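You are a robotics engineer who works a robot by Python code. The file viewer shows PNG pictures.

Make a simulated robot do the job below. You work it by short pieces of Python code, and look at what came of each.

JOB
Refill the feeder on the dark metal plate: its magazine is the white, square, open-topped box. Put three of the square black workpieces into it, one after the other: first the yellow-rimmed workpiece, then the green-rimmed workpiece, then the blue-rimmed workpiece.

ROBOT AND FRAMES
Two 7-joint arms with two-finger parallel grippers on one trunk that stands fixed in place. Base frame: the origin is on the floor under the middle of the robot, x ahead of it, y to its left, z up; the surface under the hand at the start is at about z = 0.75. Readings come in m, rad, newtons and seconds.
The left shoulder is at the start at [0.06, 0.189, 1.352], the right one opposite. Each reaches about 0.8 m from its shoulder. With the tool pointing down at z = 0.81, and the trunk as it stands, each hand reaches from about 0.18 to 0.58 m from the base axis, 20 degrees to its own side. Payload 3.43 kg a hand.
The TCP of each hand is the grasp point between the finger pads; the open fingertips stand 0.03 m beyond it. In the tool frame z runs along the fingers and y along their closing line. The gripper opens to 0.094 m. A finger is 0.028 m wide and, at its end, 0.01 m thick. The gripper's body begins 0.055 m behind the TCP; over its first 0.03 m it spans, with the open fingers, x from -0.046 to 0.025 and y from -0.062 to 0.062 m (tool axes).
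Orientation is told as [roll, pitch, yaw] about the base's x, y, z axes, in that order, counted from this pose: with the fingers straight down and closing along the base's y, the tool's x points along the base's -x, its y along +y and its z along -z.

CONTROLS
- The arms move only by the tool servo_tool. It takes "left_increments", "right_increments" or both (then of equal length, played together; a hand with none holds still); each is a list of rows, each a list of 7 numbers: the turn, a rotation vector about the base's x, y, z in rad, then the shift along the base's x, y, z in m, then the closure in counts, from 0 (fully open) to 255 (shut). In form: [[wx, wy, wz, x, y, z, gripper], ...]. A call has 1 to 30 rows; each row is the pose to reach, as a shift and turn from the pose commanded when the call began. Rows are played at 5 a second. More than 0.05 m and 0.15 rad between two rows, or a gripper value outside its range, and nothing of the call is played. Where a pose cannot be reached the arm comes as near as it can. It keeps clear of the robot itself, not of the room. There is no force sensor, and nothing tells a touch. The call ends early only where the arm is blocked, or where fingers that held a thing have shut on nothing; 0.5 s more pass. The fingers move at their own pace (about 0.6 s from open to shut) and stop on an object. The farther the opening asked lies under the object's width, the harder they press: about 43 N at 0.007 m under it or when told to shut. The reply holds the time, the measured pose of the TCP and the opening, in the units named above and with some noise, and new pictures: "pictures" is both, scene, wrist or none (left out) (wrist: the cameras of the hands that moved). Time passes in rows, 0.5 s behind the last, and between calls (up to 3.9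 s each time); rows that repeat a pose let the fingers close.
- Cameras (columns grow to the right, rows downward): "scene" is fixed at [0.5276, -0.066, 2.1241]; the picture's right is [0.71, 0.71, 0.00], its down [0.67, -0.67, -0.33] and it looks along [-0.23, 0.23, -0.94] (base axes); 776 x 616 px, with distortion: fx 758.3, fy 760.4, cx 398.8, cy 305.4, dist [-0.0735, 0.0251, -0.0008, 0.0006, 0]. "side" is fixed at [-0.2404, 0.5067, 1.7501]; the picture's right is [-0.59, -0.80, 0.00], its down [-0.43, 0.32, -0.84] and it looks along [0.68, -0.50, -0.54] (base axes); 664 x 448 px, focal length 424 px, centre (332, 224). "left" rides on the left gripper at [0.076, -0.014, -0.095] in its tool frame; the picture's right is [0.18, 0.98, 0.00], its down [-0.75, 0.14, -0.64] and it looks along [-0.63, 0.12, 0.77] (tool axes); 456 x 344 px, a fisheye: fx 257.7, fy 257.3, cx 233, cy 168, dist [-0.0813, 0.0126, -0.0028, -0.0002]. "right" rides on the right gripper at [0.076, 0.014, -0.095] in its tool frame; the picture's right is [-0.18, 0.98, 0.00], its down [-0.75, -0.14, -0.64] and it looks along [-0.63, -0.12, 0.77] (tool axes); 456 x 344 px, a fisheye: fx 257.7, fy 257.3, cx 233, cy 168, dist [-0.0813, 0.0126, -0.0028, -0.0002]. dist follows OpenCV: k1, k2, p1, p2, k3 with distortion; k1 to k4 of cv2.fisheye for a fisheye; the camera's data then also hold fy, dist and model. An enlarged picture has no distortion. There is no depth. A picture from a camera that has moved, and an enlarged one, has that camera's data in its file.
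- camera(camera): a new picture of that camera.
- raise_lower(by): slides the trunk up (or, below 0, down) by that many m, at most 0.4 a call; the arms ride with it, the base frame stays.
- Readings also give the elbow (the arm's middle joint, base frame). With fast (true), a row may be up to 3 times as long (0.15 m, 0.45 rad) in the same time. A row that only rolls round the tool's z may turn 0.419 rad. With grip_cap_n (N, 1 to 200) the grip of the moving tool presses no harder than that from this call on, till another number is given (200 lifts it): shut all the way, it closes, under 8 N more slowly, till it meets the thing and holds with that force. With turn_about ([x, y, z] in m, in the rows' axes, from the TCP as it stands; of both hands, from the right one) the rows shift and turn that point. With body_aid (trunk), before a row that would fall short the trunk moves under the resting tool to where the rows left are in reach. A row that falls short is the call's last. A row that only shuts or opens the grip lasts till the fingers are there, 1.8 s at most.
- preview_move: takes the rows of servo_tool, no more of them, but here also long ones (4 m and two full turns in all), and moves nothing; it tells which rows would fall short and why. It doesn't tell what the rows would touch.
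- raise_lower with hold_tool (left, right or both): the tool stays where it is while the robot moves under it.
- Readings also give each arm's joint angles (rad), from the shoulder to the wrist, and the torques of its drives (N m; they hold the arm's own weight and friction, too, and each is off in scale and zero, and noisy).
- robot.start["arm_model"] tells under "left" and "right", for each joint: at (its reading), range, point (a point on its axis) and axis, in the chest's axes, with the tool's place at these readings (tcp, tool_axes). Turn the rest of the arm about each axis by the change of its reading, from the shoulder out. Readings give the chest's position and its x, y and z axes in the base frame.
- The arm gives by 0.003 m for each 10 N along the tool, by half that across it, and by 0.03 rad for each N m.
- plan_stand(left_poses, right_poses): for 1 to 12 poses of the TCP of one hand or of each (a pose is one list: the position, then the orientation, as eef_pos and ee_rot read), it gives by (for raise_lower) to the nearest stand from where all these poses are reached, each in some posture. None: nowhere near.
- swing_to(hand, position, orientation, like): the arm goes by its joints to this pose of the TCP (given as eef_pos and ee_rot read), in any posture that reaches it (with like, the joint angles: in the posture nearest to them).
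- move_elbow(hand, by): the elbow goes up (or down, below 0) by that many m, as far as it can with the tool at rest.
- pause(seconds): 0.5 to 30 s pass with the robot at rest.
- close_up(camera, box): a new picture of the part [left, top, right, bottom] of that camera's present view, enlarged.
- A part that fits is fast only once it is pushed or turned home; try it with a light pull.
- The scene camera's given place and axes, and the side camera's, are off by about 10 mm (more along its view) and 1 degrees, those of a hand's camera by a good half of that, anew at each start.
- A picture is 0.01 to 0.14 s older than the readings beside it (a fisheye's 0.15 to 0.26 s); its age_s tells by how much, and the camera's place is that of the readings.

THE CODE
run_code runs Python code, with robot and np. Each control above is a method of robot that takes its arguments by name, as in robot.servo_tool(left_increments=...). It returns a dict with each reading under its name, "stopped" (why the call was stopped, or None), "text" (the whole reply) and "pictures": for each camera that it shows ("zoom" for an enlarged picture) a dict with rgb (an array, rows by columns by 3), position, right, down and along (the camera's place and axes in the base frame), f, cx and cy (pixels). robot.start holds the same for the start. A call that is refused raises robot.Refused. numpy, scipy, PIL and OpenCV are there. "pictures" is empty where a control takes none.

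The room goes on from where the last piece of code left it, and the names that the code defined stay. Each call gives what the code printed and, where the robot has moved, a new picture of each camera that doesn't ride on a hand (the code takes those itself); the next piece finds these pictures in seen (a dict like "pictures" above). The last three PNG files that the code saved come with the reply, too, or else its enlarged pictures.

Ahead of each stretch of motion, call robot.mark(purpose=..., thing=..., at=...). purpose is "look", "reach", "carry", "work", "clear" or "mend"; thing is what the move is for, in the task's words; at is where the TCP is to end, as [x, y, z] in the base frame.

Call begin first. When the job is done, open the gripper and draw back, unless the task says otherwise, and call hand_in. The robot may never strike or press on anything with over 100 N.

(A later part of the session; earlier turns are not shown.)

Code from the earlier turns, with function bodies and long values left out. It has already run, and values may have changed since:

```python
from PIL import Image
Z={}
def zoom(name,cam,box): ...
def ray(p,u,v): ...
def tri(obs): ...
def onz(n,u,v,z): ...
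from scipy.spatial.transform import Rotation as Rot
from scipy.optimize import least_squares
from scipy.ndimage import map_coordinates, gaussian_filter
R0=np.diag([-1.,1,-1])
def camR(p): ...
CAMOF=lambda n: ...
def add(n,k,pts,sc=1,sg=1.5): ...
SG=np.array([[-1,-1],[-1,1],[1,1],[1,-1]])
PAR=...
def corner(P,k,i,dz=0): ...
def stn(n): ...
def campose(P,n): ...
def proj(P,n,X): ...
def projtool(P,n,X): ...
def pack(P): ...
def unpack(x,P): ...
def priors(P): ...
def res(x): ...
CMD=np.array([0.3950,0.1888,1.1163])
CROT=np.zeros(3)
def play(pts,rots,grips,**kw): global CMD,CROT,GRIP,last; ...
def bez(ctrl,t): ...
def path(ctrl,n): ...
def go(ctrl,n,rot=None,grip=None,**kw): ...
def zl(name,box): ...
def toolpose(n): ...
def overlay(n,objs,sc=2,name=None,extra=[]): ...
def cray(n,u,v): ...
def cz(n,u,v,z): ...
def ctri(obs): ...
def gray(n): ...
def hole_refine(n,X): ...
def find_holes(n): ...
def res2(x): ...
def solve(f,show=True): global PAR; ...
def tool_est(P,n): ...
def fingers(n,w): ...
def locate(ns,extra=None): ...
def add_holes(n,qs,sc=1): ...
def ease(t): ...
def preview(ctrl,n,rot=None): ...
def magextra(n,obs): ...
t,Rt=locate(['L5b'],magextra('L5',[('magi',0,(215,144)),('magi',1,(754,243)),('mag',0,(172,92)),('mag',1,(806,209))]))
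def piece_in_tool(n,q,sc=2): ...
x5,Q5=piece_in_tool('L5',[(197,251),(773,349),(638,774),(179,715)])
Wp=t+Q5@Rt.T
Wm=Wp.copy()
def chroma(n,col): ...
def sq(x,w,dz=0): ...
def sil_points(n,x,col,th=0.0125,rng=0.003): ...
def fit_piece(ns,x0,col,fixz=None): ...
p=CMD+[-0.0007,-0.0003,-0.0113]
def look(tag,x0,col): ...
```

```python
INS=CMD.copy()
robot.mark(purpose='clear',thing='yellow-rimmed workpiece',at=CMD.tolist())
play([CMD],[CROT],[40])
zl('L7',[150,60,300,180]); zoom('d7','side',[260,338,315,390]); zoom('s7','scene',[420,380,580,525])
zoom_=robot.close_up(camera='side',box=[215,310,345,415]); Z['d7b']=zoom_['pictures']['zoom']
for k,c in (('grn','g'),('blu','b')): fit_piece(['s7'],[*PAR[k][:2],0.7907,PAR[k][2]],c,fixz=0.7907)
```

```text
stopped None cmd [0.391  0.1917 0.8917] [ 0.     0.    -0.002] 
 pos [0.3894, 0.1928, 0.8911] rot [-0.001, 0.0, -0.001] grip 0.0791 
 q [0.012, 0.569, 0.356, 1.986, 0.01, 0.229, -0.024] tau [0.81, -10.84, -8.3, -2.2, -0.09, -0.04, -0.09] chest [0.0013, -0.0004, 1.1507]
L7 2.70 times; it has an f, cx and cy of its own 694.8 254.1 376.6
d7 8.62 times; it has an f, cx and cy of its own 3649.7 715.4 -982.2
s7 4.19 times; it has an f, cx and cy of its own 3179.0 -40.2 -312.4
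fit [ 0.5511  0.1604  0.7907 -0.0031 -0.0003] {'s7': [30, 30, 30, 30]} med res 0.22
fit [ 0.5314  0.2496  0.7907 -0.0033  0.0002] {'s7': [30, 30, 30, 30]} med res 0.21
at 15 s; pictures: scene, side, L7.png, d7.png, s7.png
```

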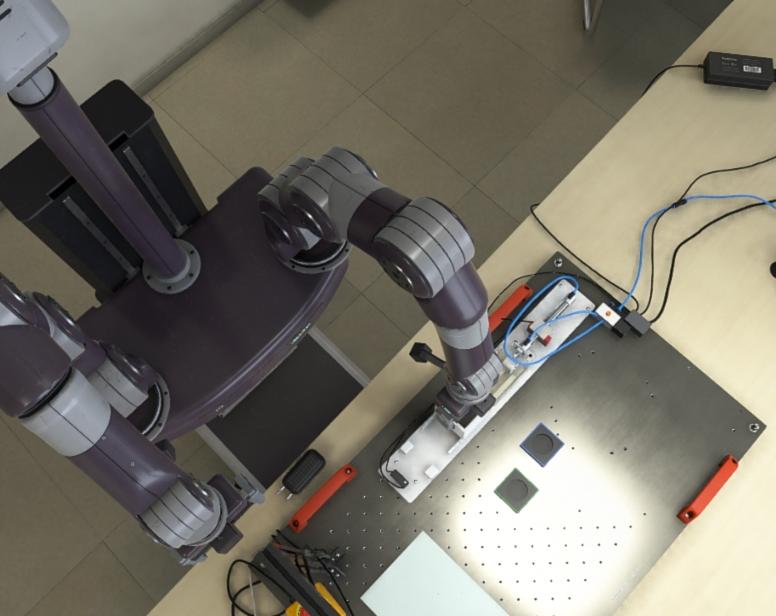

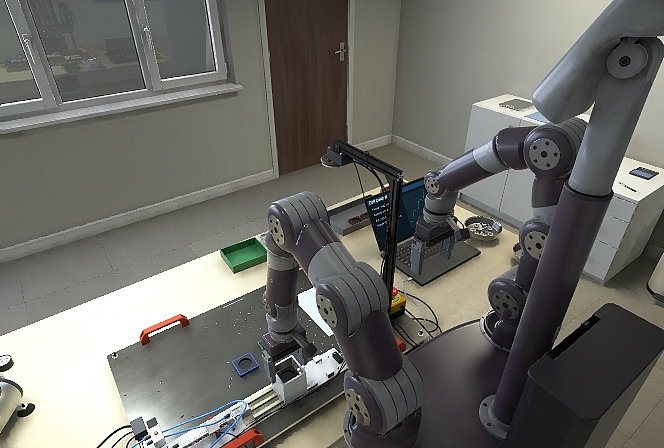

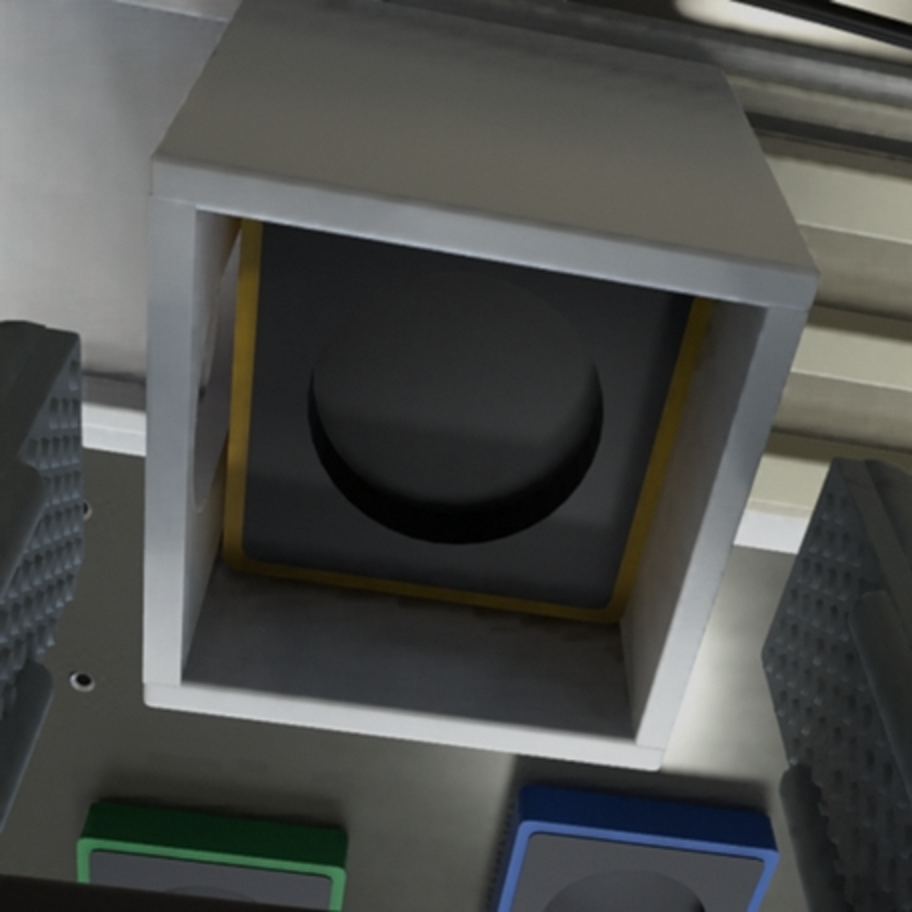

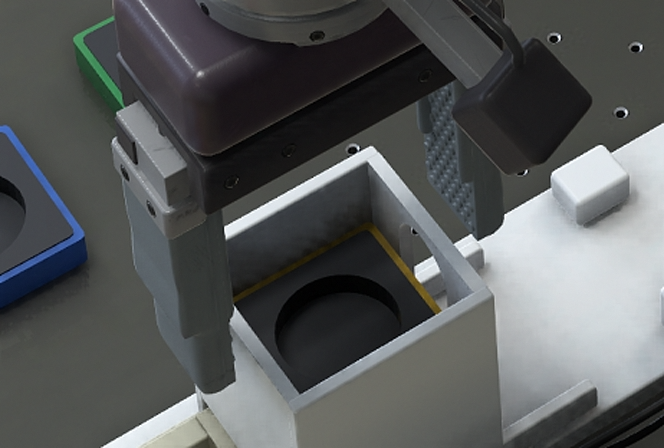

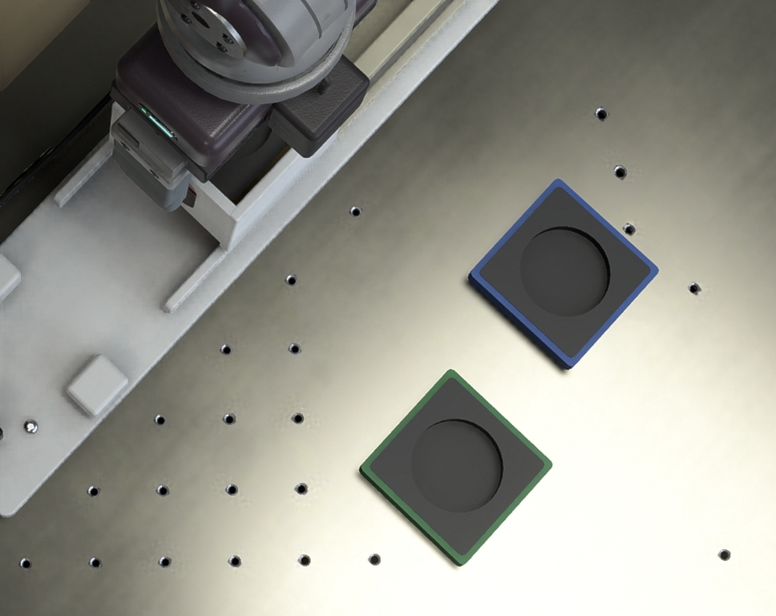

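```python
t,Rt=locate(['L7'],magextra('L7',[('magi',0,(197,209)),('magi',1,(765,307)),('magi',2,(637,741)),('magi',3,(181,682)),('mag',0,(152,157)),('mag',1,(819,273)),('mag',2,(660,770)),('mag',3,(144,705))]))
print('yellow corner in magazine',ctri([('d7',371,221),('L7',221/2,569/2)]))
ctrl=[[0.395,0.191,0.935],[0.552,0.1593,0.915],[0.552,0.1593,0.831]]
if preview(ctrl,10,[0,0,-0.001]):
    robot.mark(purpose='reach',thing='green-rimmed workpiece',at=[0.552,0.1593,0.8122])
    go(ctrl,10,rot=[0,0,-0.001])
    zl('L8',[110,20,350,200]); t,Rt=locate(['L8']); zoom('d8','side',[235,315,305,380])
    overlay('L8',['grn','blu'],extra=fingers('L8',0.079))
```

```text
holes {'L7': 1} cost 10.1 tool [0.3911 0.1926 0.8945] [-0.0019  0.0002 -0.0041]
yellow corner in magazine (array([0.4206, 0.1645, 0.8369]), [0.3, 0.3])
[[0.3913 0.1917 0.8935]
 [0.3963 0.1907 0.9026]
 [0.4161 0.1867 0.9119]
 [0.4484 0.1802 0.9133]
 [0.4859 0.1726 0.9052]
 [0.5202 0.1657 0.8878]
 [0.5426 0.1612 0.8642]
 [0.5508 0.1595 0.8433]
 [0.552  0.1593 0.8328]
 [0.552  0.1593 0.831 ]]
max step 0.03908146612080106
every row is in reach
stopped None cmd [0.552  0.1593 0.831 ] [ 0.     0.    -0.001] 
 pos [0.5504, 0.1593, 0.8297] rot [-0.001, 0.0, -0.001] grip 0.0791 
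 q [-0.063, 1.115, 0.147, 1.262, 0.003, 0.618, 0.058] tau [0.81, -15.73, -10.41, -3.45, 0.0, -0.07, -0.12] chest [0.0005, 0.0005, 1.1508]
L8 1.44 times; it has an f, cx and cy of its own 369.8 235.1 343.9
holes {'L8': 11} cost 3.4 tool [0.5504 0.1588 0.833 ] [-0.0005  0.0013 -0.0022]
d8 6.89 times; it has an f, cx and cy of its own 2919.8 759.3 -627.2
at 17 s; pictures: scene, side, L8.png, d8.png, L8_ov.png
```

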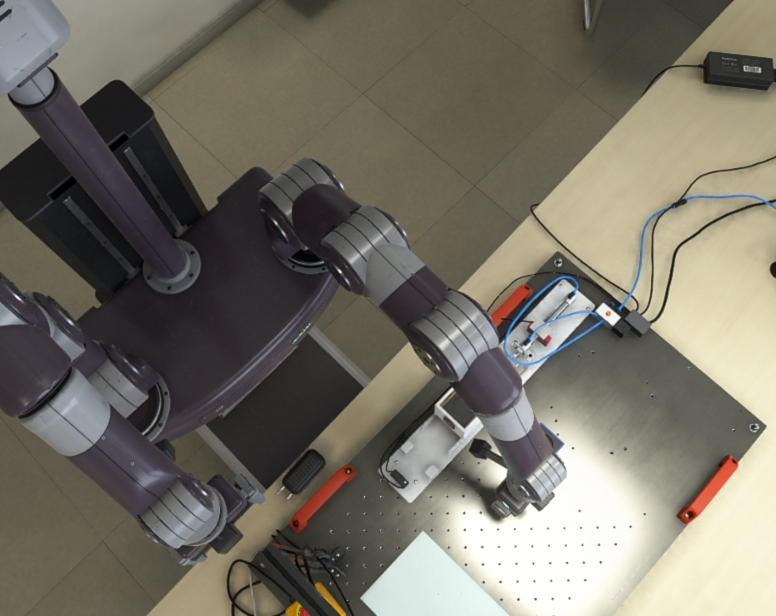

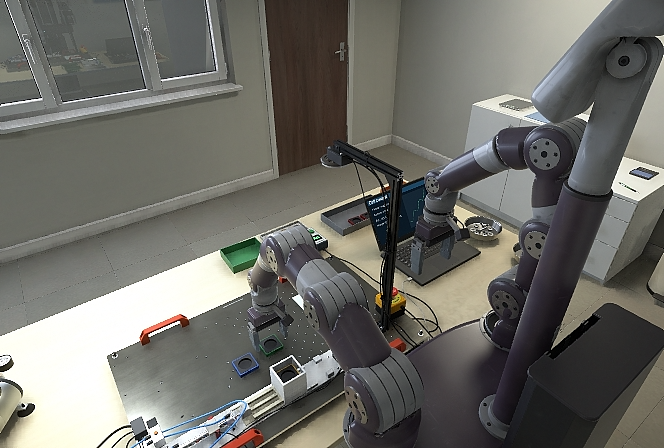

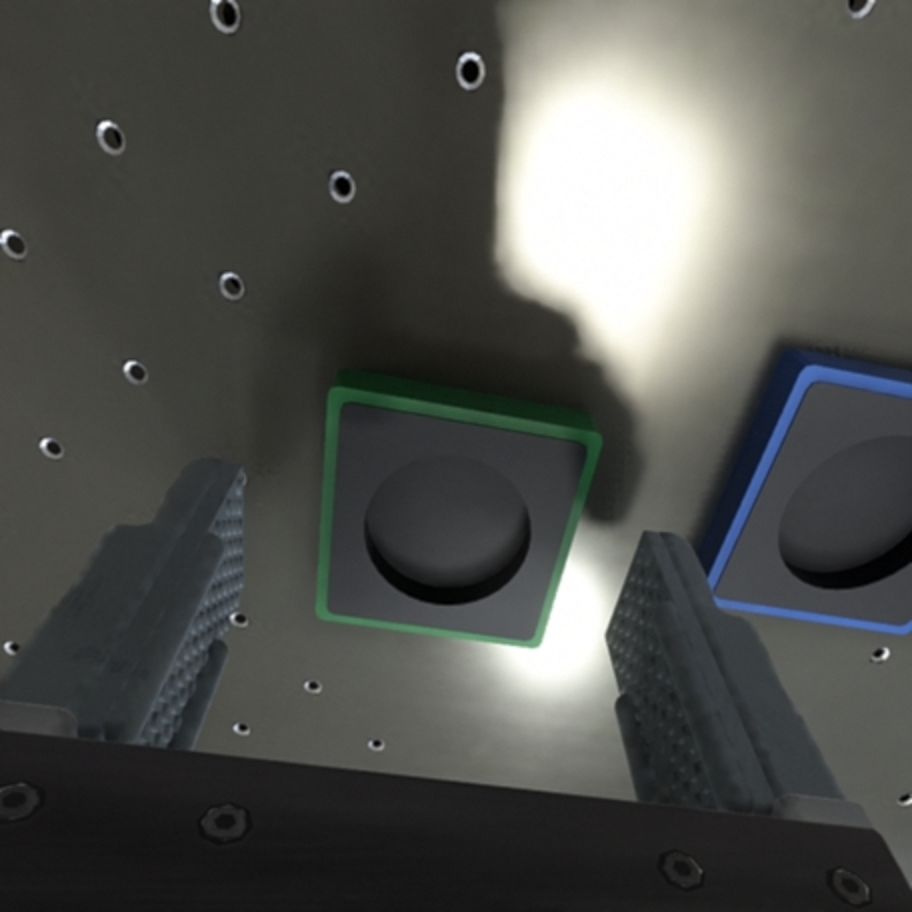

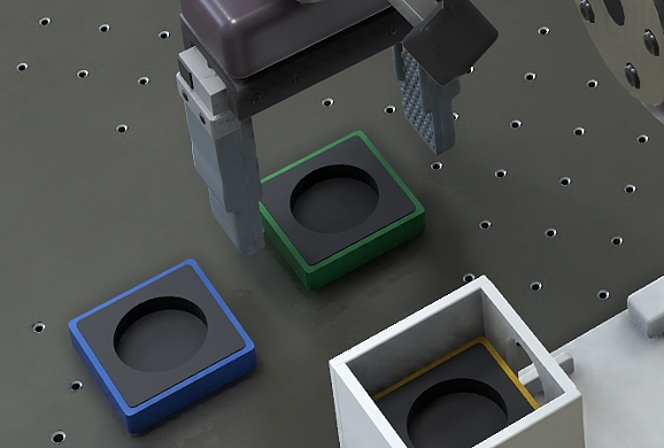

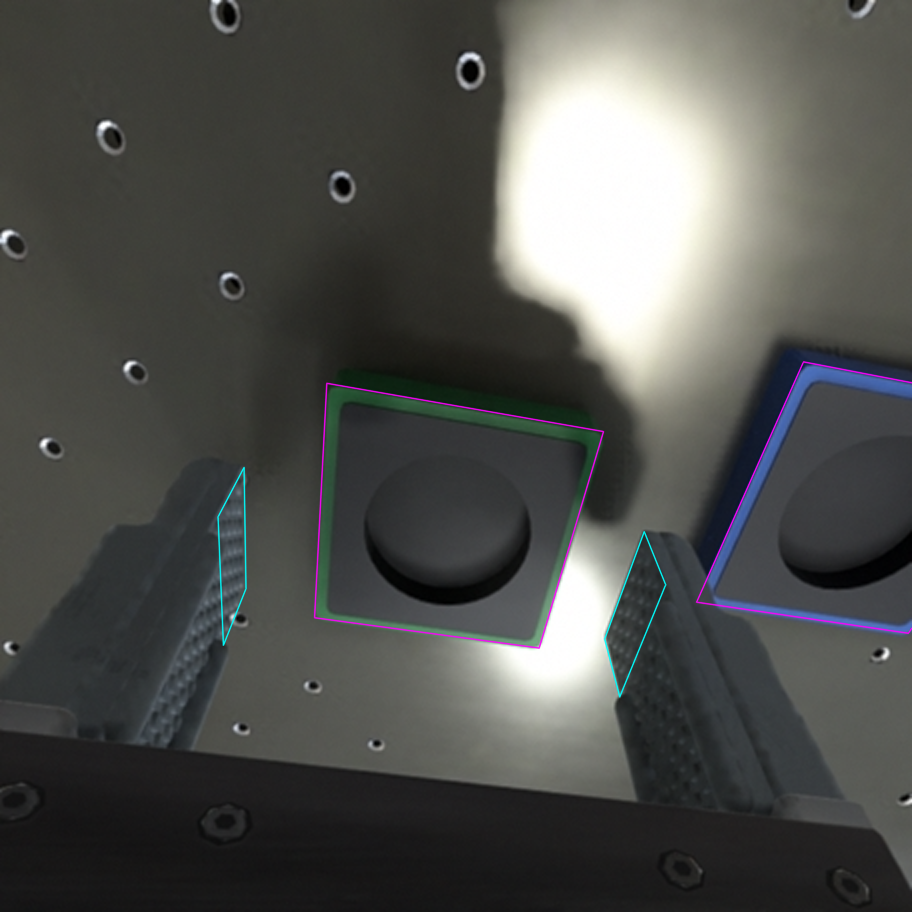

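```python
def down_and_grip(p):
    pts=path([p],4); 
    return play(pts+[pts[-1]],[CROT]*5,[42,48,56,60,255],grip_cap_n=20)
p=[0.5523,0.1605,0.8128]
robot.mark(purpose='reach',thing='green-rimmed workpiece',at=p)
down_and_grip(p)
zl('L9b',[110,20,350,200]); t,Rt=locate(['L9b'])
zl('L9',[150,60,300,180]); zoom('d9','side',[245,320,295,365])
```

```text
stopped None cmd [0.5523 0.1605 0.8128] [ 0.     0.    -0.001] 
 pos [0.5495, 0.1586, 0.8121] rot [0.001, 0.001, -0.002] grip 0.0556 
 q [-0.059, 1.159, 0.152, 1.23, -0.003, 0.6, 0.061] tau [0.7, -15.69, -10.15, -3.69, -0.02, 0.06, -0.09] chest [0.0006, 0.0005, 1.1508]
L9b 1.44 times; it has an f, cx and cy of its own 369.8 235.1 343.9
holes {'L9b': 9} cost 2.3 tool [0.5508 0.1606 0.8137] [ 0.002   0.0033 -0.002 ]
L9 2.70 times; it has an f, cx and cy of its own 694.8 254.1 376.6
d9 9.96 times; it has an f, cx and cy of its own 4217.4 949.2 -955.7
at 20 s; pictures: scene, side, L9b.png, L9.png, d9.png
```

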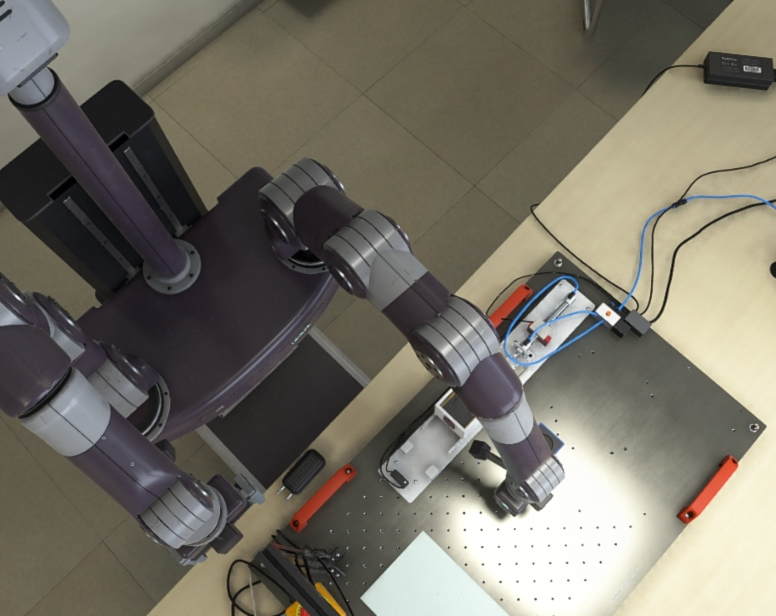

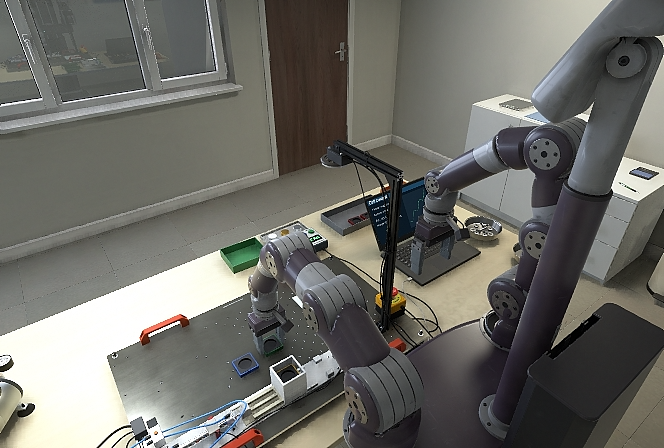

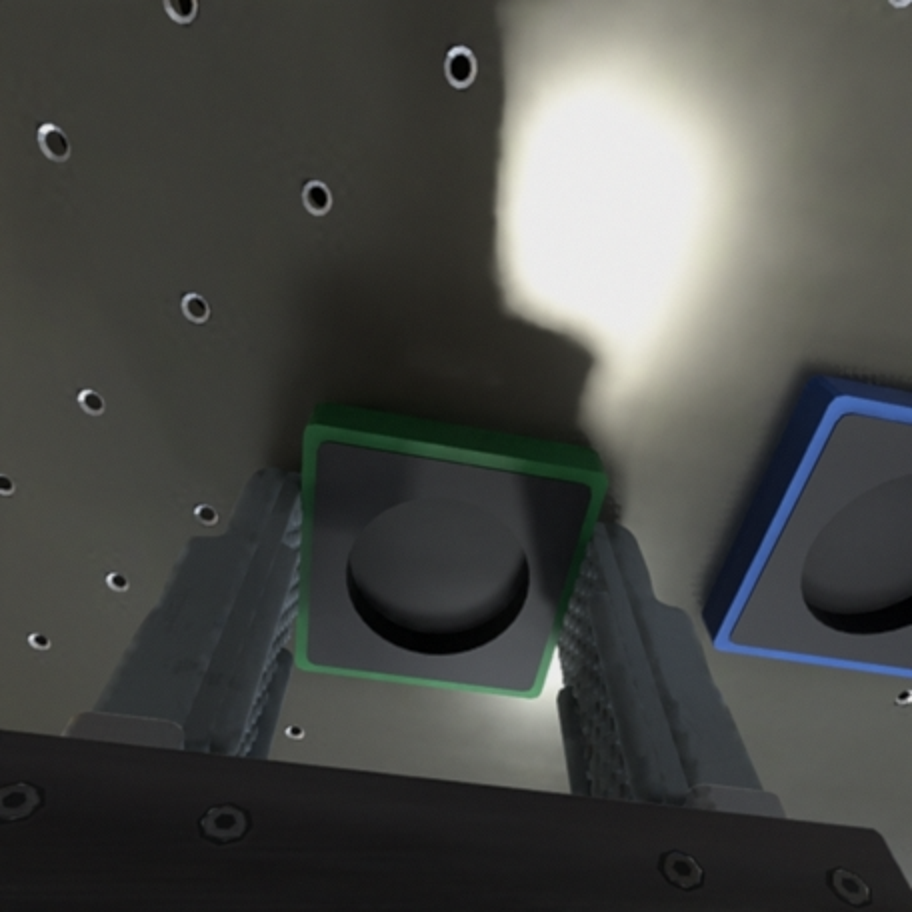

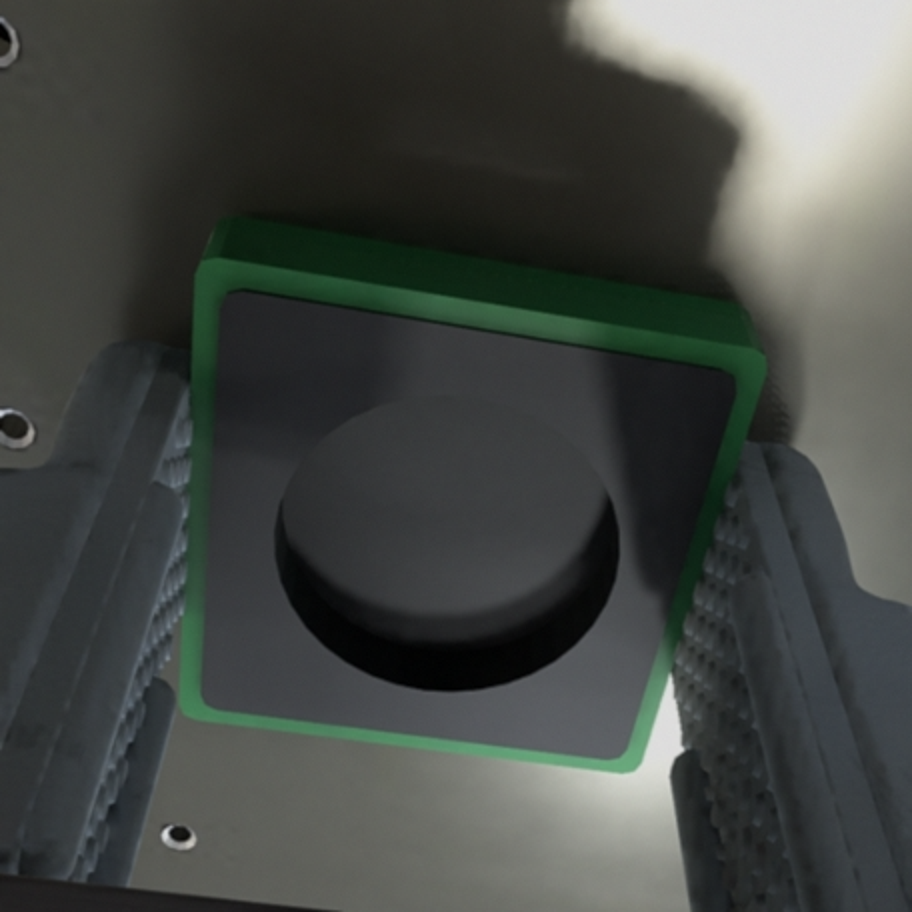

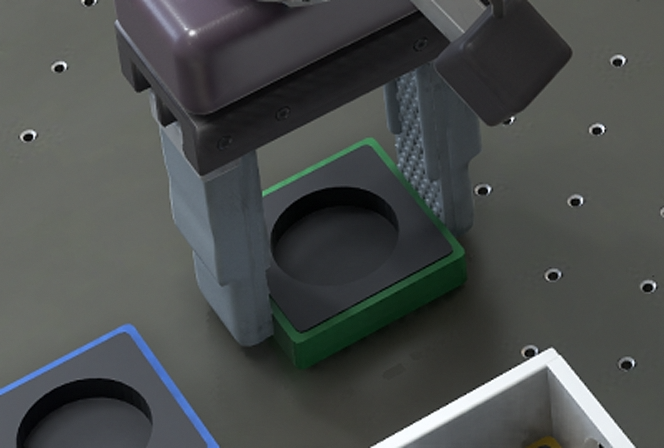

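```python
piece_in_tool('L9',[(197,255),(772,352),(638,775),(179,718)])
ctrl=[[0.55,0.161,0.925],[0.393,0.191,0.965],[0.3912,0.1917,0.902]]
if preview(ctrl,12,[0,0,-0.001]):
    robot.mark(purpose='carry',thing='green-rimmed workpiece',at=INS.tolist())
    go(ctrl,12,rot=[0,0,-0.001])
    x=look('10',[0.393,0.1923,0.879,0],'g')
```

```text
piece in tool [-0.0014 -0.0001  0.0244  0.0049 -0.0024  0.0003] res [-0.1  0.   0.1 -0.1 -0.2  0.1  0.2 -0.1]
[[0.5523 0.1605 0.814 ]
 [0.5518 0.1606 0.8215]
 [0.549  0.1611 0.8379]
 [0.54   0.1629 0.8622]
 [0.5209 0.1666 0.8893]
 [0.4921 0.1721 0.9127]
 [0.4584 0.1786 0.9276]
 [0.4259 0.1848 0.9317]
 [0.4019 0.1895 0.9239]
 [0.3926 0.1914 0.9106]
 [0.3913 0.1917 0.9032]
 [0.3912 0.1917 0.902 ]]
max step 0.03745545484421257
every row is in reach
stopped None cmd [0.3912 0.1917 0.902 ] [ 0.     0.    -0.001] 
 pos [0.3895, 0.193, 0.9011] rot [0.001, -0.001, -0.002] grip 0.0556 
 q [0.009, 0.574, 0.297, 2.025, -0.005, 0.243, -0.003] tau [0.65, -11.05, -8.25, -2.21, 0.03, -0.01, -0.19] chest [0.0014, 0.0006, 1.1529]
d10 8.62 times; it has an f, cx and cy of its own 3649.7 715.4 -982.2
s10 9.43 times; it has an f, cx and cy of its own 7150.7 -214.9 -702.6
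L10 2.70 times; it has an f, cx and cy of its own 694.8 254.1 376.6
fit [ 0.3929  0.1921  0.879  -0.0026 -0.0006] {'s10': [0, 0, 18, 7], 'd10': [30, 4, 19, 26]} med res 0.15
at 23 s; pictures: scene, side, d10.png, s10.png, L10.png
```

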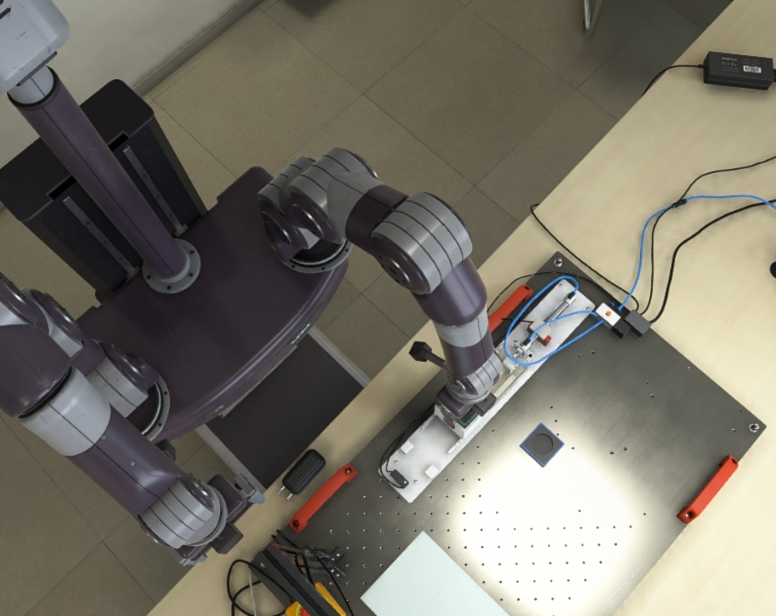

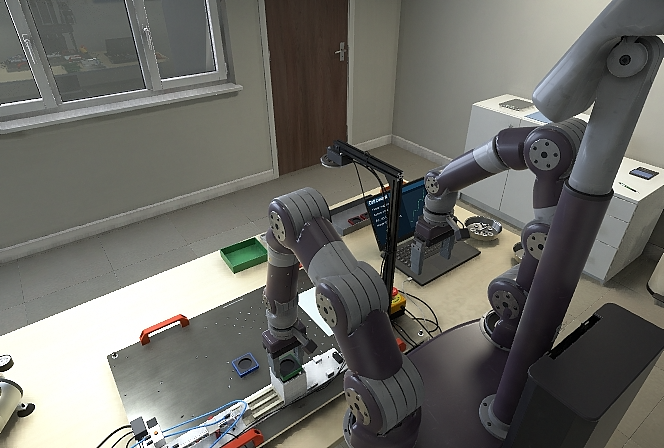

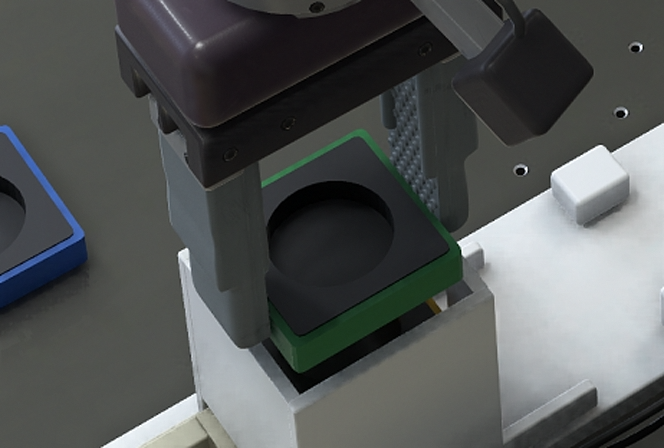

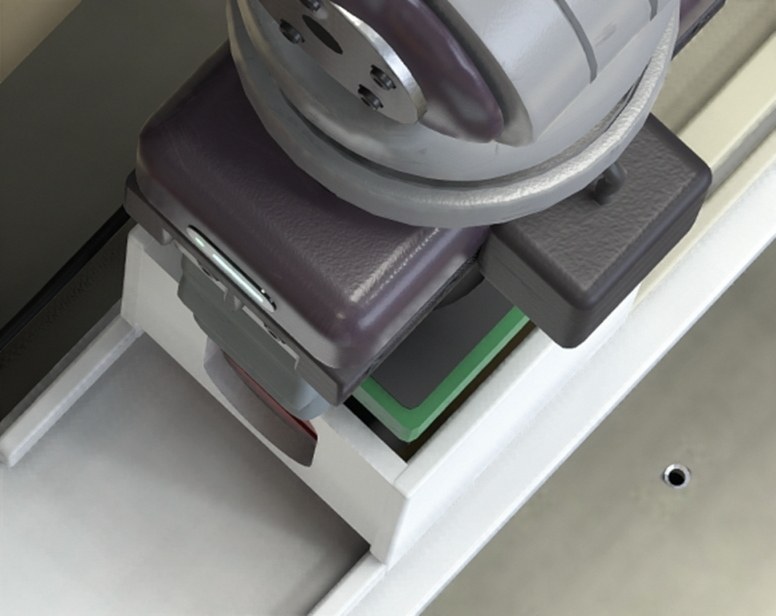

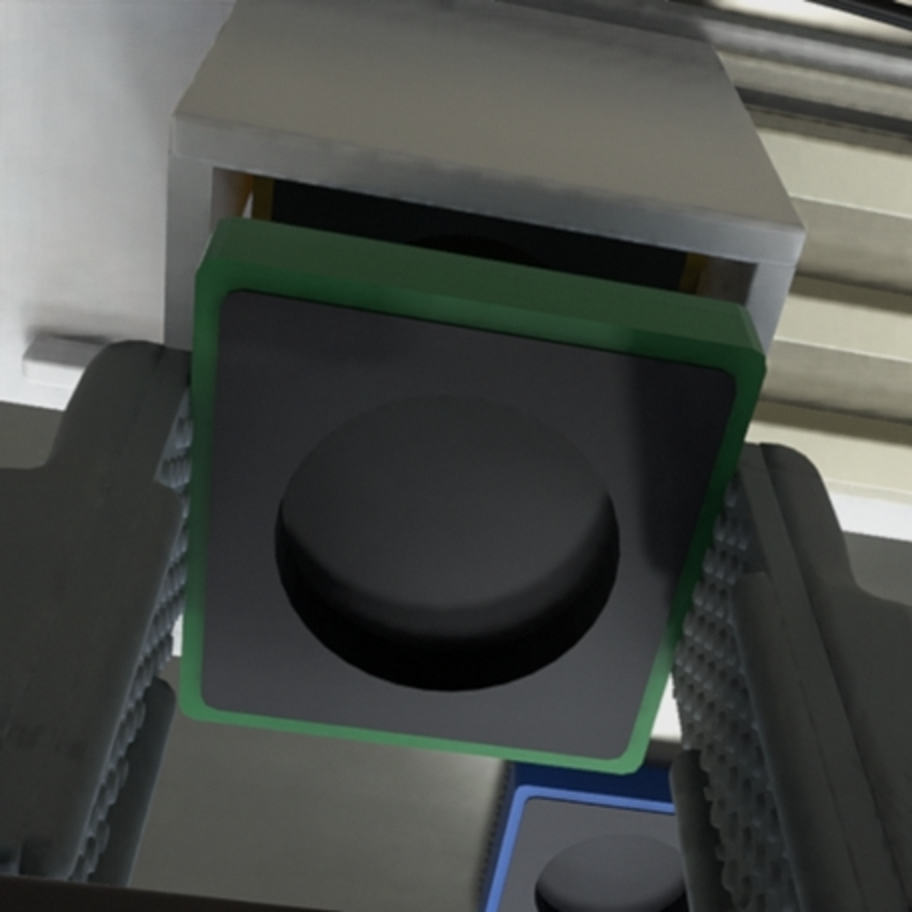

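```python
p=np.array([0.3914,0.1917,0.8915])
robot.mark(purpose='carry',thing='green-rimmed workpiece',at=p.tolist())
go([p],4)
look('11',[0.393,0.1923,0.869,0],'g')
```

```text
stopped None cmd [0.3914 0.1917 0.8915] [ 0.     0.    -0.001] 
 pos [0.3903, 0.192, 0.8952] rot [0.01, 0.001, 0.0] grip 0.0554 
 q [0.003, 0.593, 0.304, 2.012, -0.049, 0.234, 0.044] tau [0.59, -8.43, -5.77, -1.13, -0.04, -0.28, -0.15] chest [0.0002, -0.0003, 1.153]
d11 8.62 times; it has an f, cx and cy of its own 3649.7 715.4 -982.2
s11 9.43 times; it has an f, cx and cy of its own 7150.7 -214.9 -702.6
L11 2.70 times; it has an f, cx and cy of its own 694.8 254.1 376.6
fit [ 0.3933  0.1928  0.8735 -0.0056 -0.0009] {'s11': [0, 0, 17, 7], 'd11': [30, 4, 19, 24]} med res 0.29
at 24 s; pictures: scene, side, d11.png, s11.png, L11.png
```

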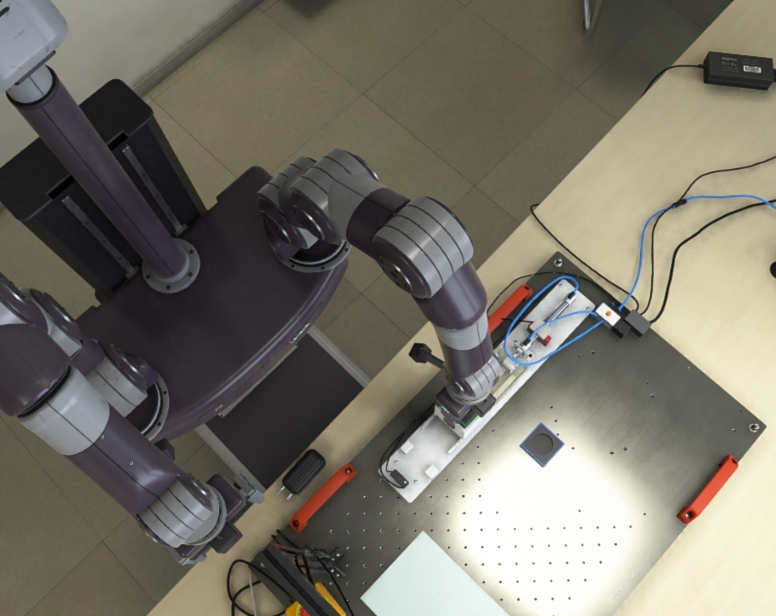

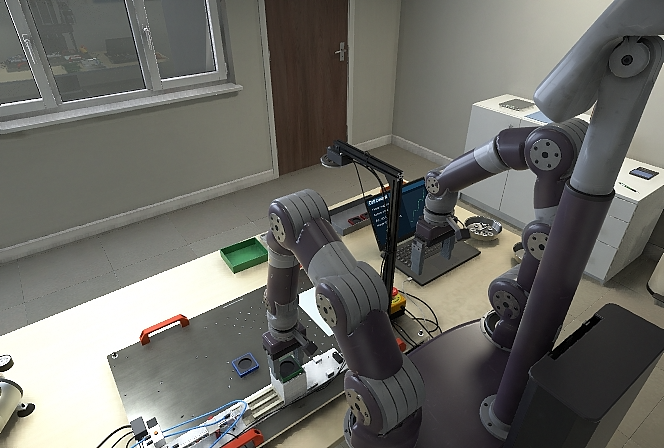

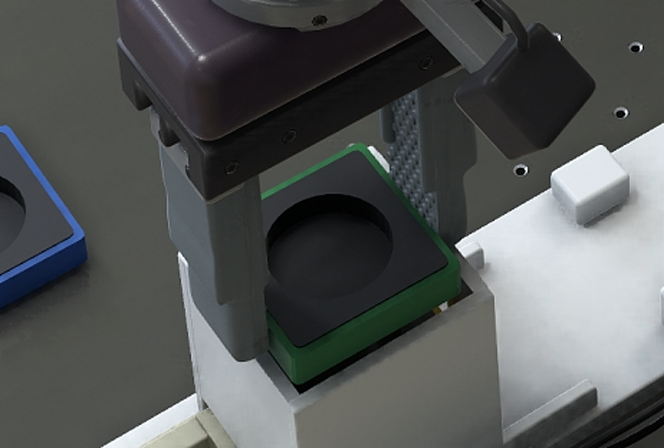

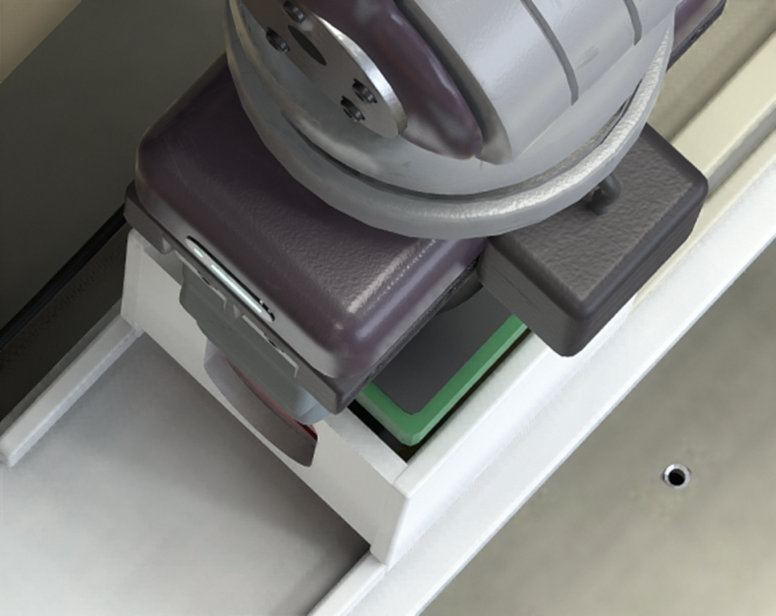

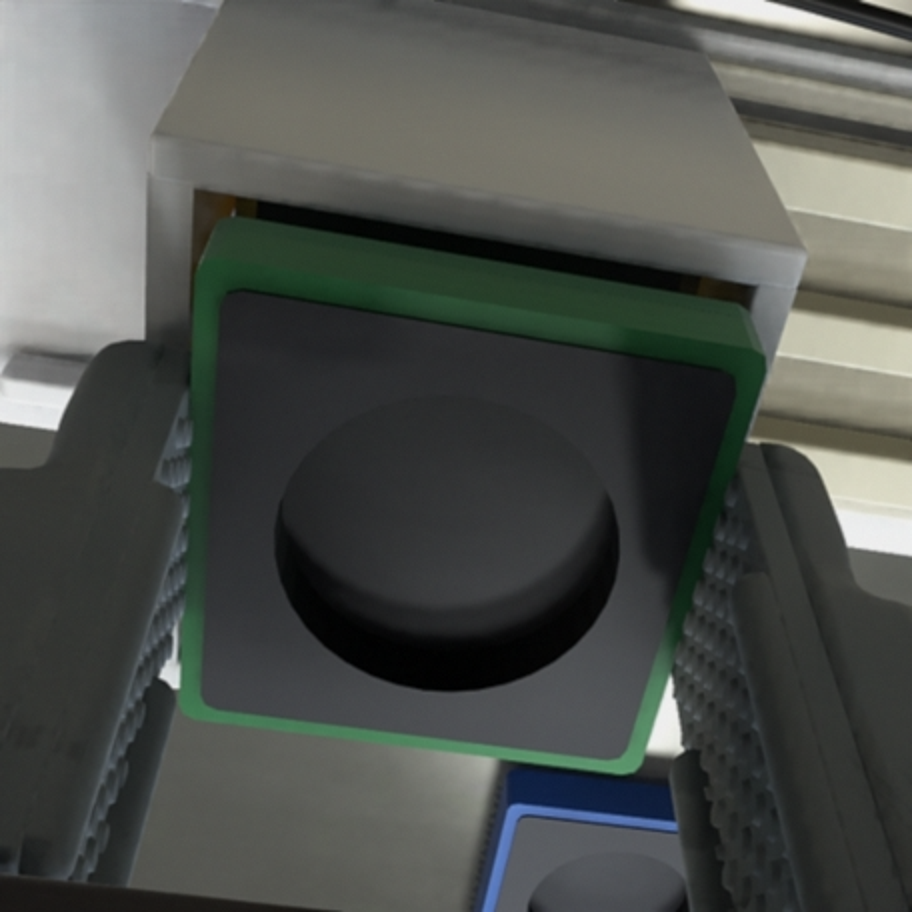

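```python
zl('L11b',[90,0,370,200])
t,Rt=locate(['L11b'],magextra('L11',[('magi',0,(194,189)),('magi',1,(754,284)),('mag',0,(150,134)),('mag',1,(808,250))]))
x,Q=piece_in_tool('L11',[(197,255),(772,352),(638,775),(179,718)])
Wp=t+Q@Rt.T; Wb=t+(Q+[0,0,0.013])@Rt.T; print(Wb,Wb.mean(0)); print(np.array([corner(PAR,'magi',i) for i in range(4)]))
for n,obs in (('L10',[('magi',0,(213,167)),('magi',1,(754,263)),('mag',0,(171,115)),('mag',1,(807,229))]),('L6',[('magi',0,(194,199)),('magi',1,(765,302)),('mag',0,(149,146)),('mag',1,(819,266))])):
    t2,Rt2=locate([n],magextra(n,obs)); print(n,(t2+(Q+[0,0,0.013])@Rt2.T).mean(0))
zl('L11r',[262,95,298,125]); zl('L11l',[165,78,201,108]); zoom('d11z','side',[274,366,298,388])
```

```text
L11b 1.09 times; it has an f, cx and cy of its own 280.9 234.9 345.8
holes {'L11b': 11} cost 4.7 tool [0.3918 0.1929 0.8987] [ 0.0136  0.0008 -0.0018]
piece in tool [-0.0014 -0.0001  0.0244  0.0049 -0.0024  0.0003] res [-0.1  0.   0.1 -0.1 -0.2  0.1  0.2 -0.1]
[[0.3653 0.1655 0.861 ]
 [0.3654 0.2211 0.8615]
 [0.421  0.221  0.8616]
 [0.4209 0.1654 0.8611]] [0.3932 0.1933 0.8613]
[[0.3637 0.1631 0.8614]
 [0.3638 0.221  0.8614]
 [0.4217 0.2209 0.8614]
 [0.4216 0.163  0.8614]]
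holes {} cost 2.8 tool [0.3918 0.1924 0.9051] [ 0.0007 -0.0017 -0.0026]
L10 [0.3933 0.1923 0.8677]
holes {'L6': 1} cost 9.0 tool [0.3914 0.1928 0.8954] [ 0.0079 -0.009   0.0057]
L6 [0.3931 0.193  0.8581]
L11r 6.60 times; it has an f, cx and cy of its own 1701.1 -97.9 629.4
L11l 6.60 times; it has an f, cx and cy of its own 1701.1 581.1 756.1
d11z 16.00 times; it has an f, cx and cy of its own 6778.0 1068.0 -2224.0
at 24 s; pictures: L11r.png, L11l.png, d11z.png
```

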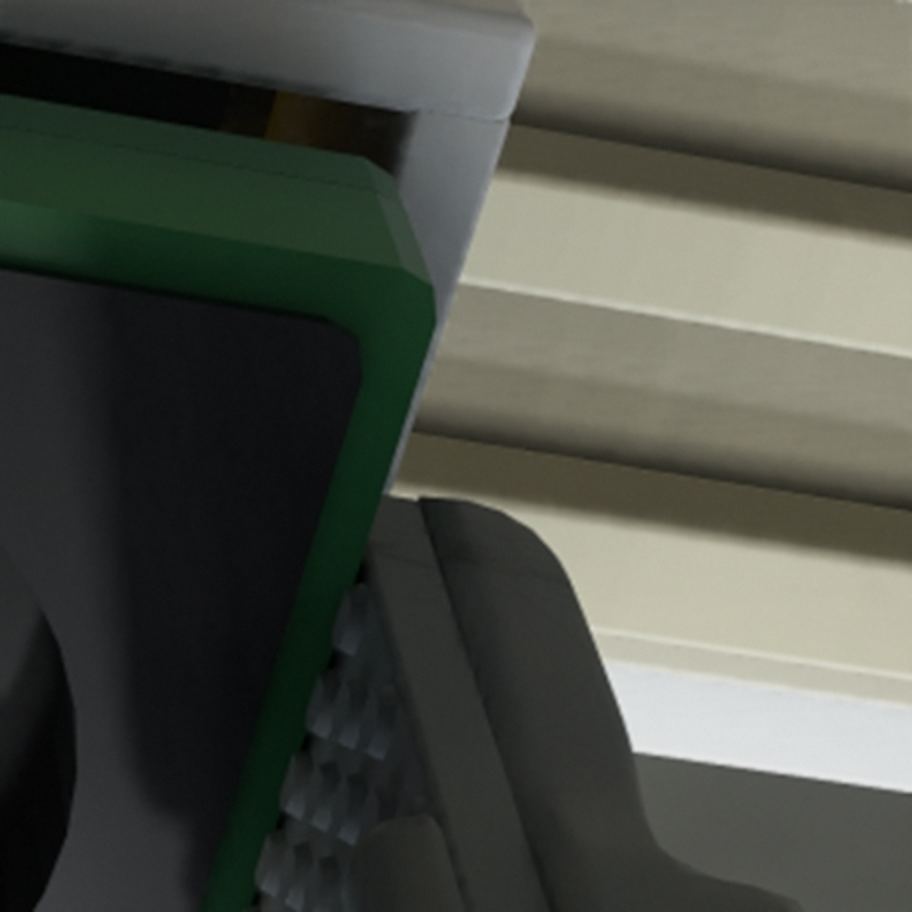

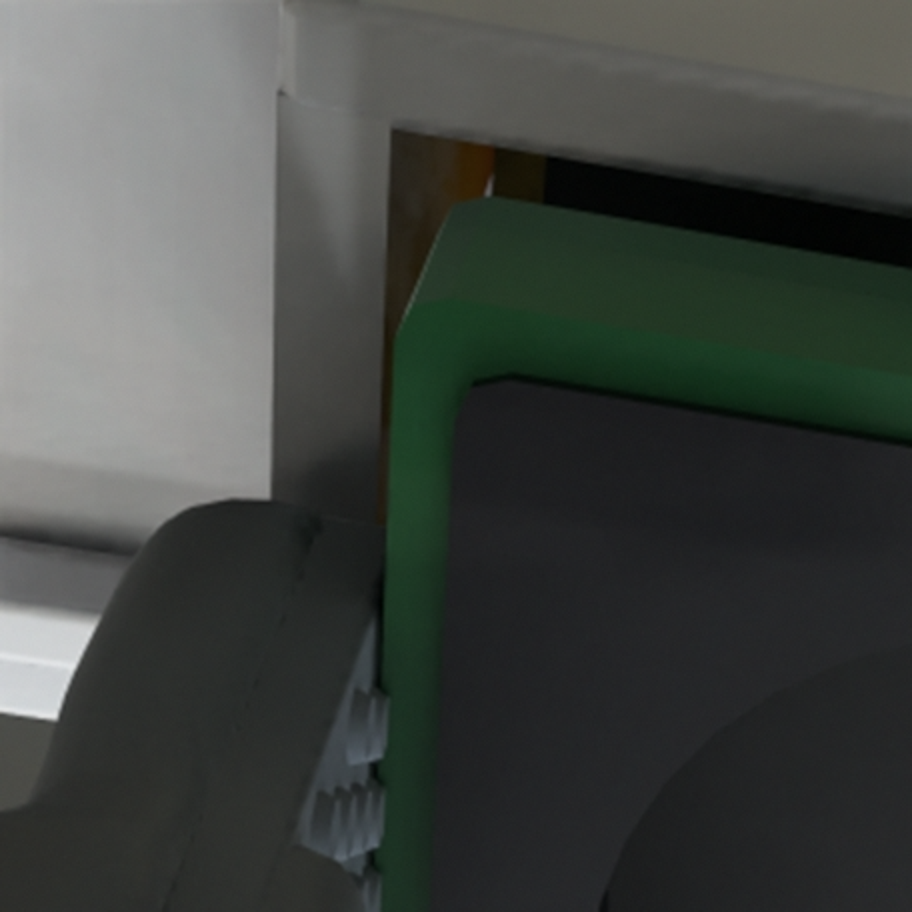

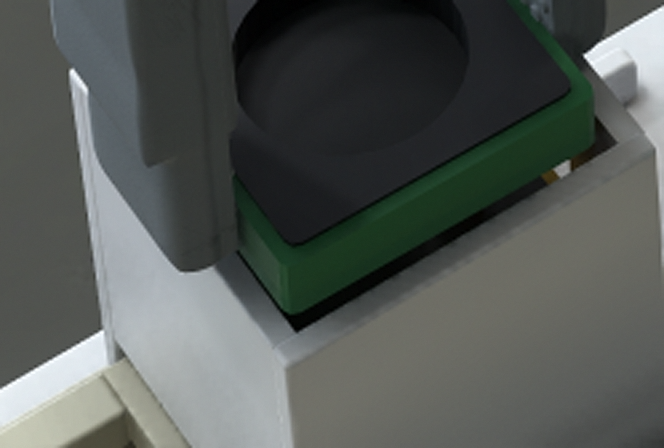

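```python
p=np.array([0.3911,0.1905,0.8915])
robot.mark(purpose='mend',thing='green-rimmed workpiece',at=p.tolist())
pts=[[0.3914,0.1914,0.8955],[0.3912,0.1907,0.8980],[0.3911,0.1905,0.8972],[0.3911,0.1905,0.8945],[0.3911,0.1905,0.8921],p]
play(pts,[CROT]*6,[255]*6)
look('12',[0.393,0.1923,0.869,0],'g')
```

```text
stopped None cmd [0.3911 0.1905 0.8915] [ 0.     0.    -0.001] 
 pos [0.3898, 0.19, 0.8953] rot [-0.003, 0.008, 0.001] grip 0.0554 
 q [0.005, 0.595, 0.305, 2.011, 0.005, 0.237, -0.01] tau [-0.14, -8.65, -6.41, -1.64, -0.16, -0.48, -0.12] chest [0.0004, 0.0, 1.1529]
d12 8.62 times; it has an f, cx and cy of its own 3649.7 715.4 -982.2
s12 9.43 times; it has an f, cx and cy of its own 7150.7 -214.9 -702.6
L12 2.70 times; it has an f, cx and cy of its own 694.8 254.1 376.6
fit [ 0.3922  0.1899  0.8723  0.0016 -0.0023] {'s12': [0, 0, 18, 6], 'd12': [30, 3, 20, 30]} med res 0.3
at 25 s; pictures: scene, side, d12.png, s12.png, L12.png
```

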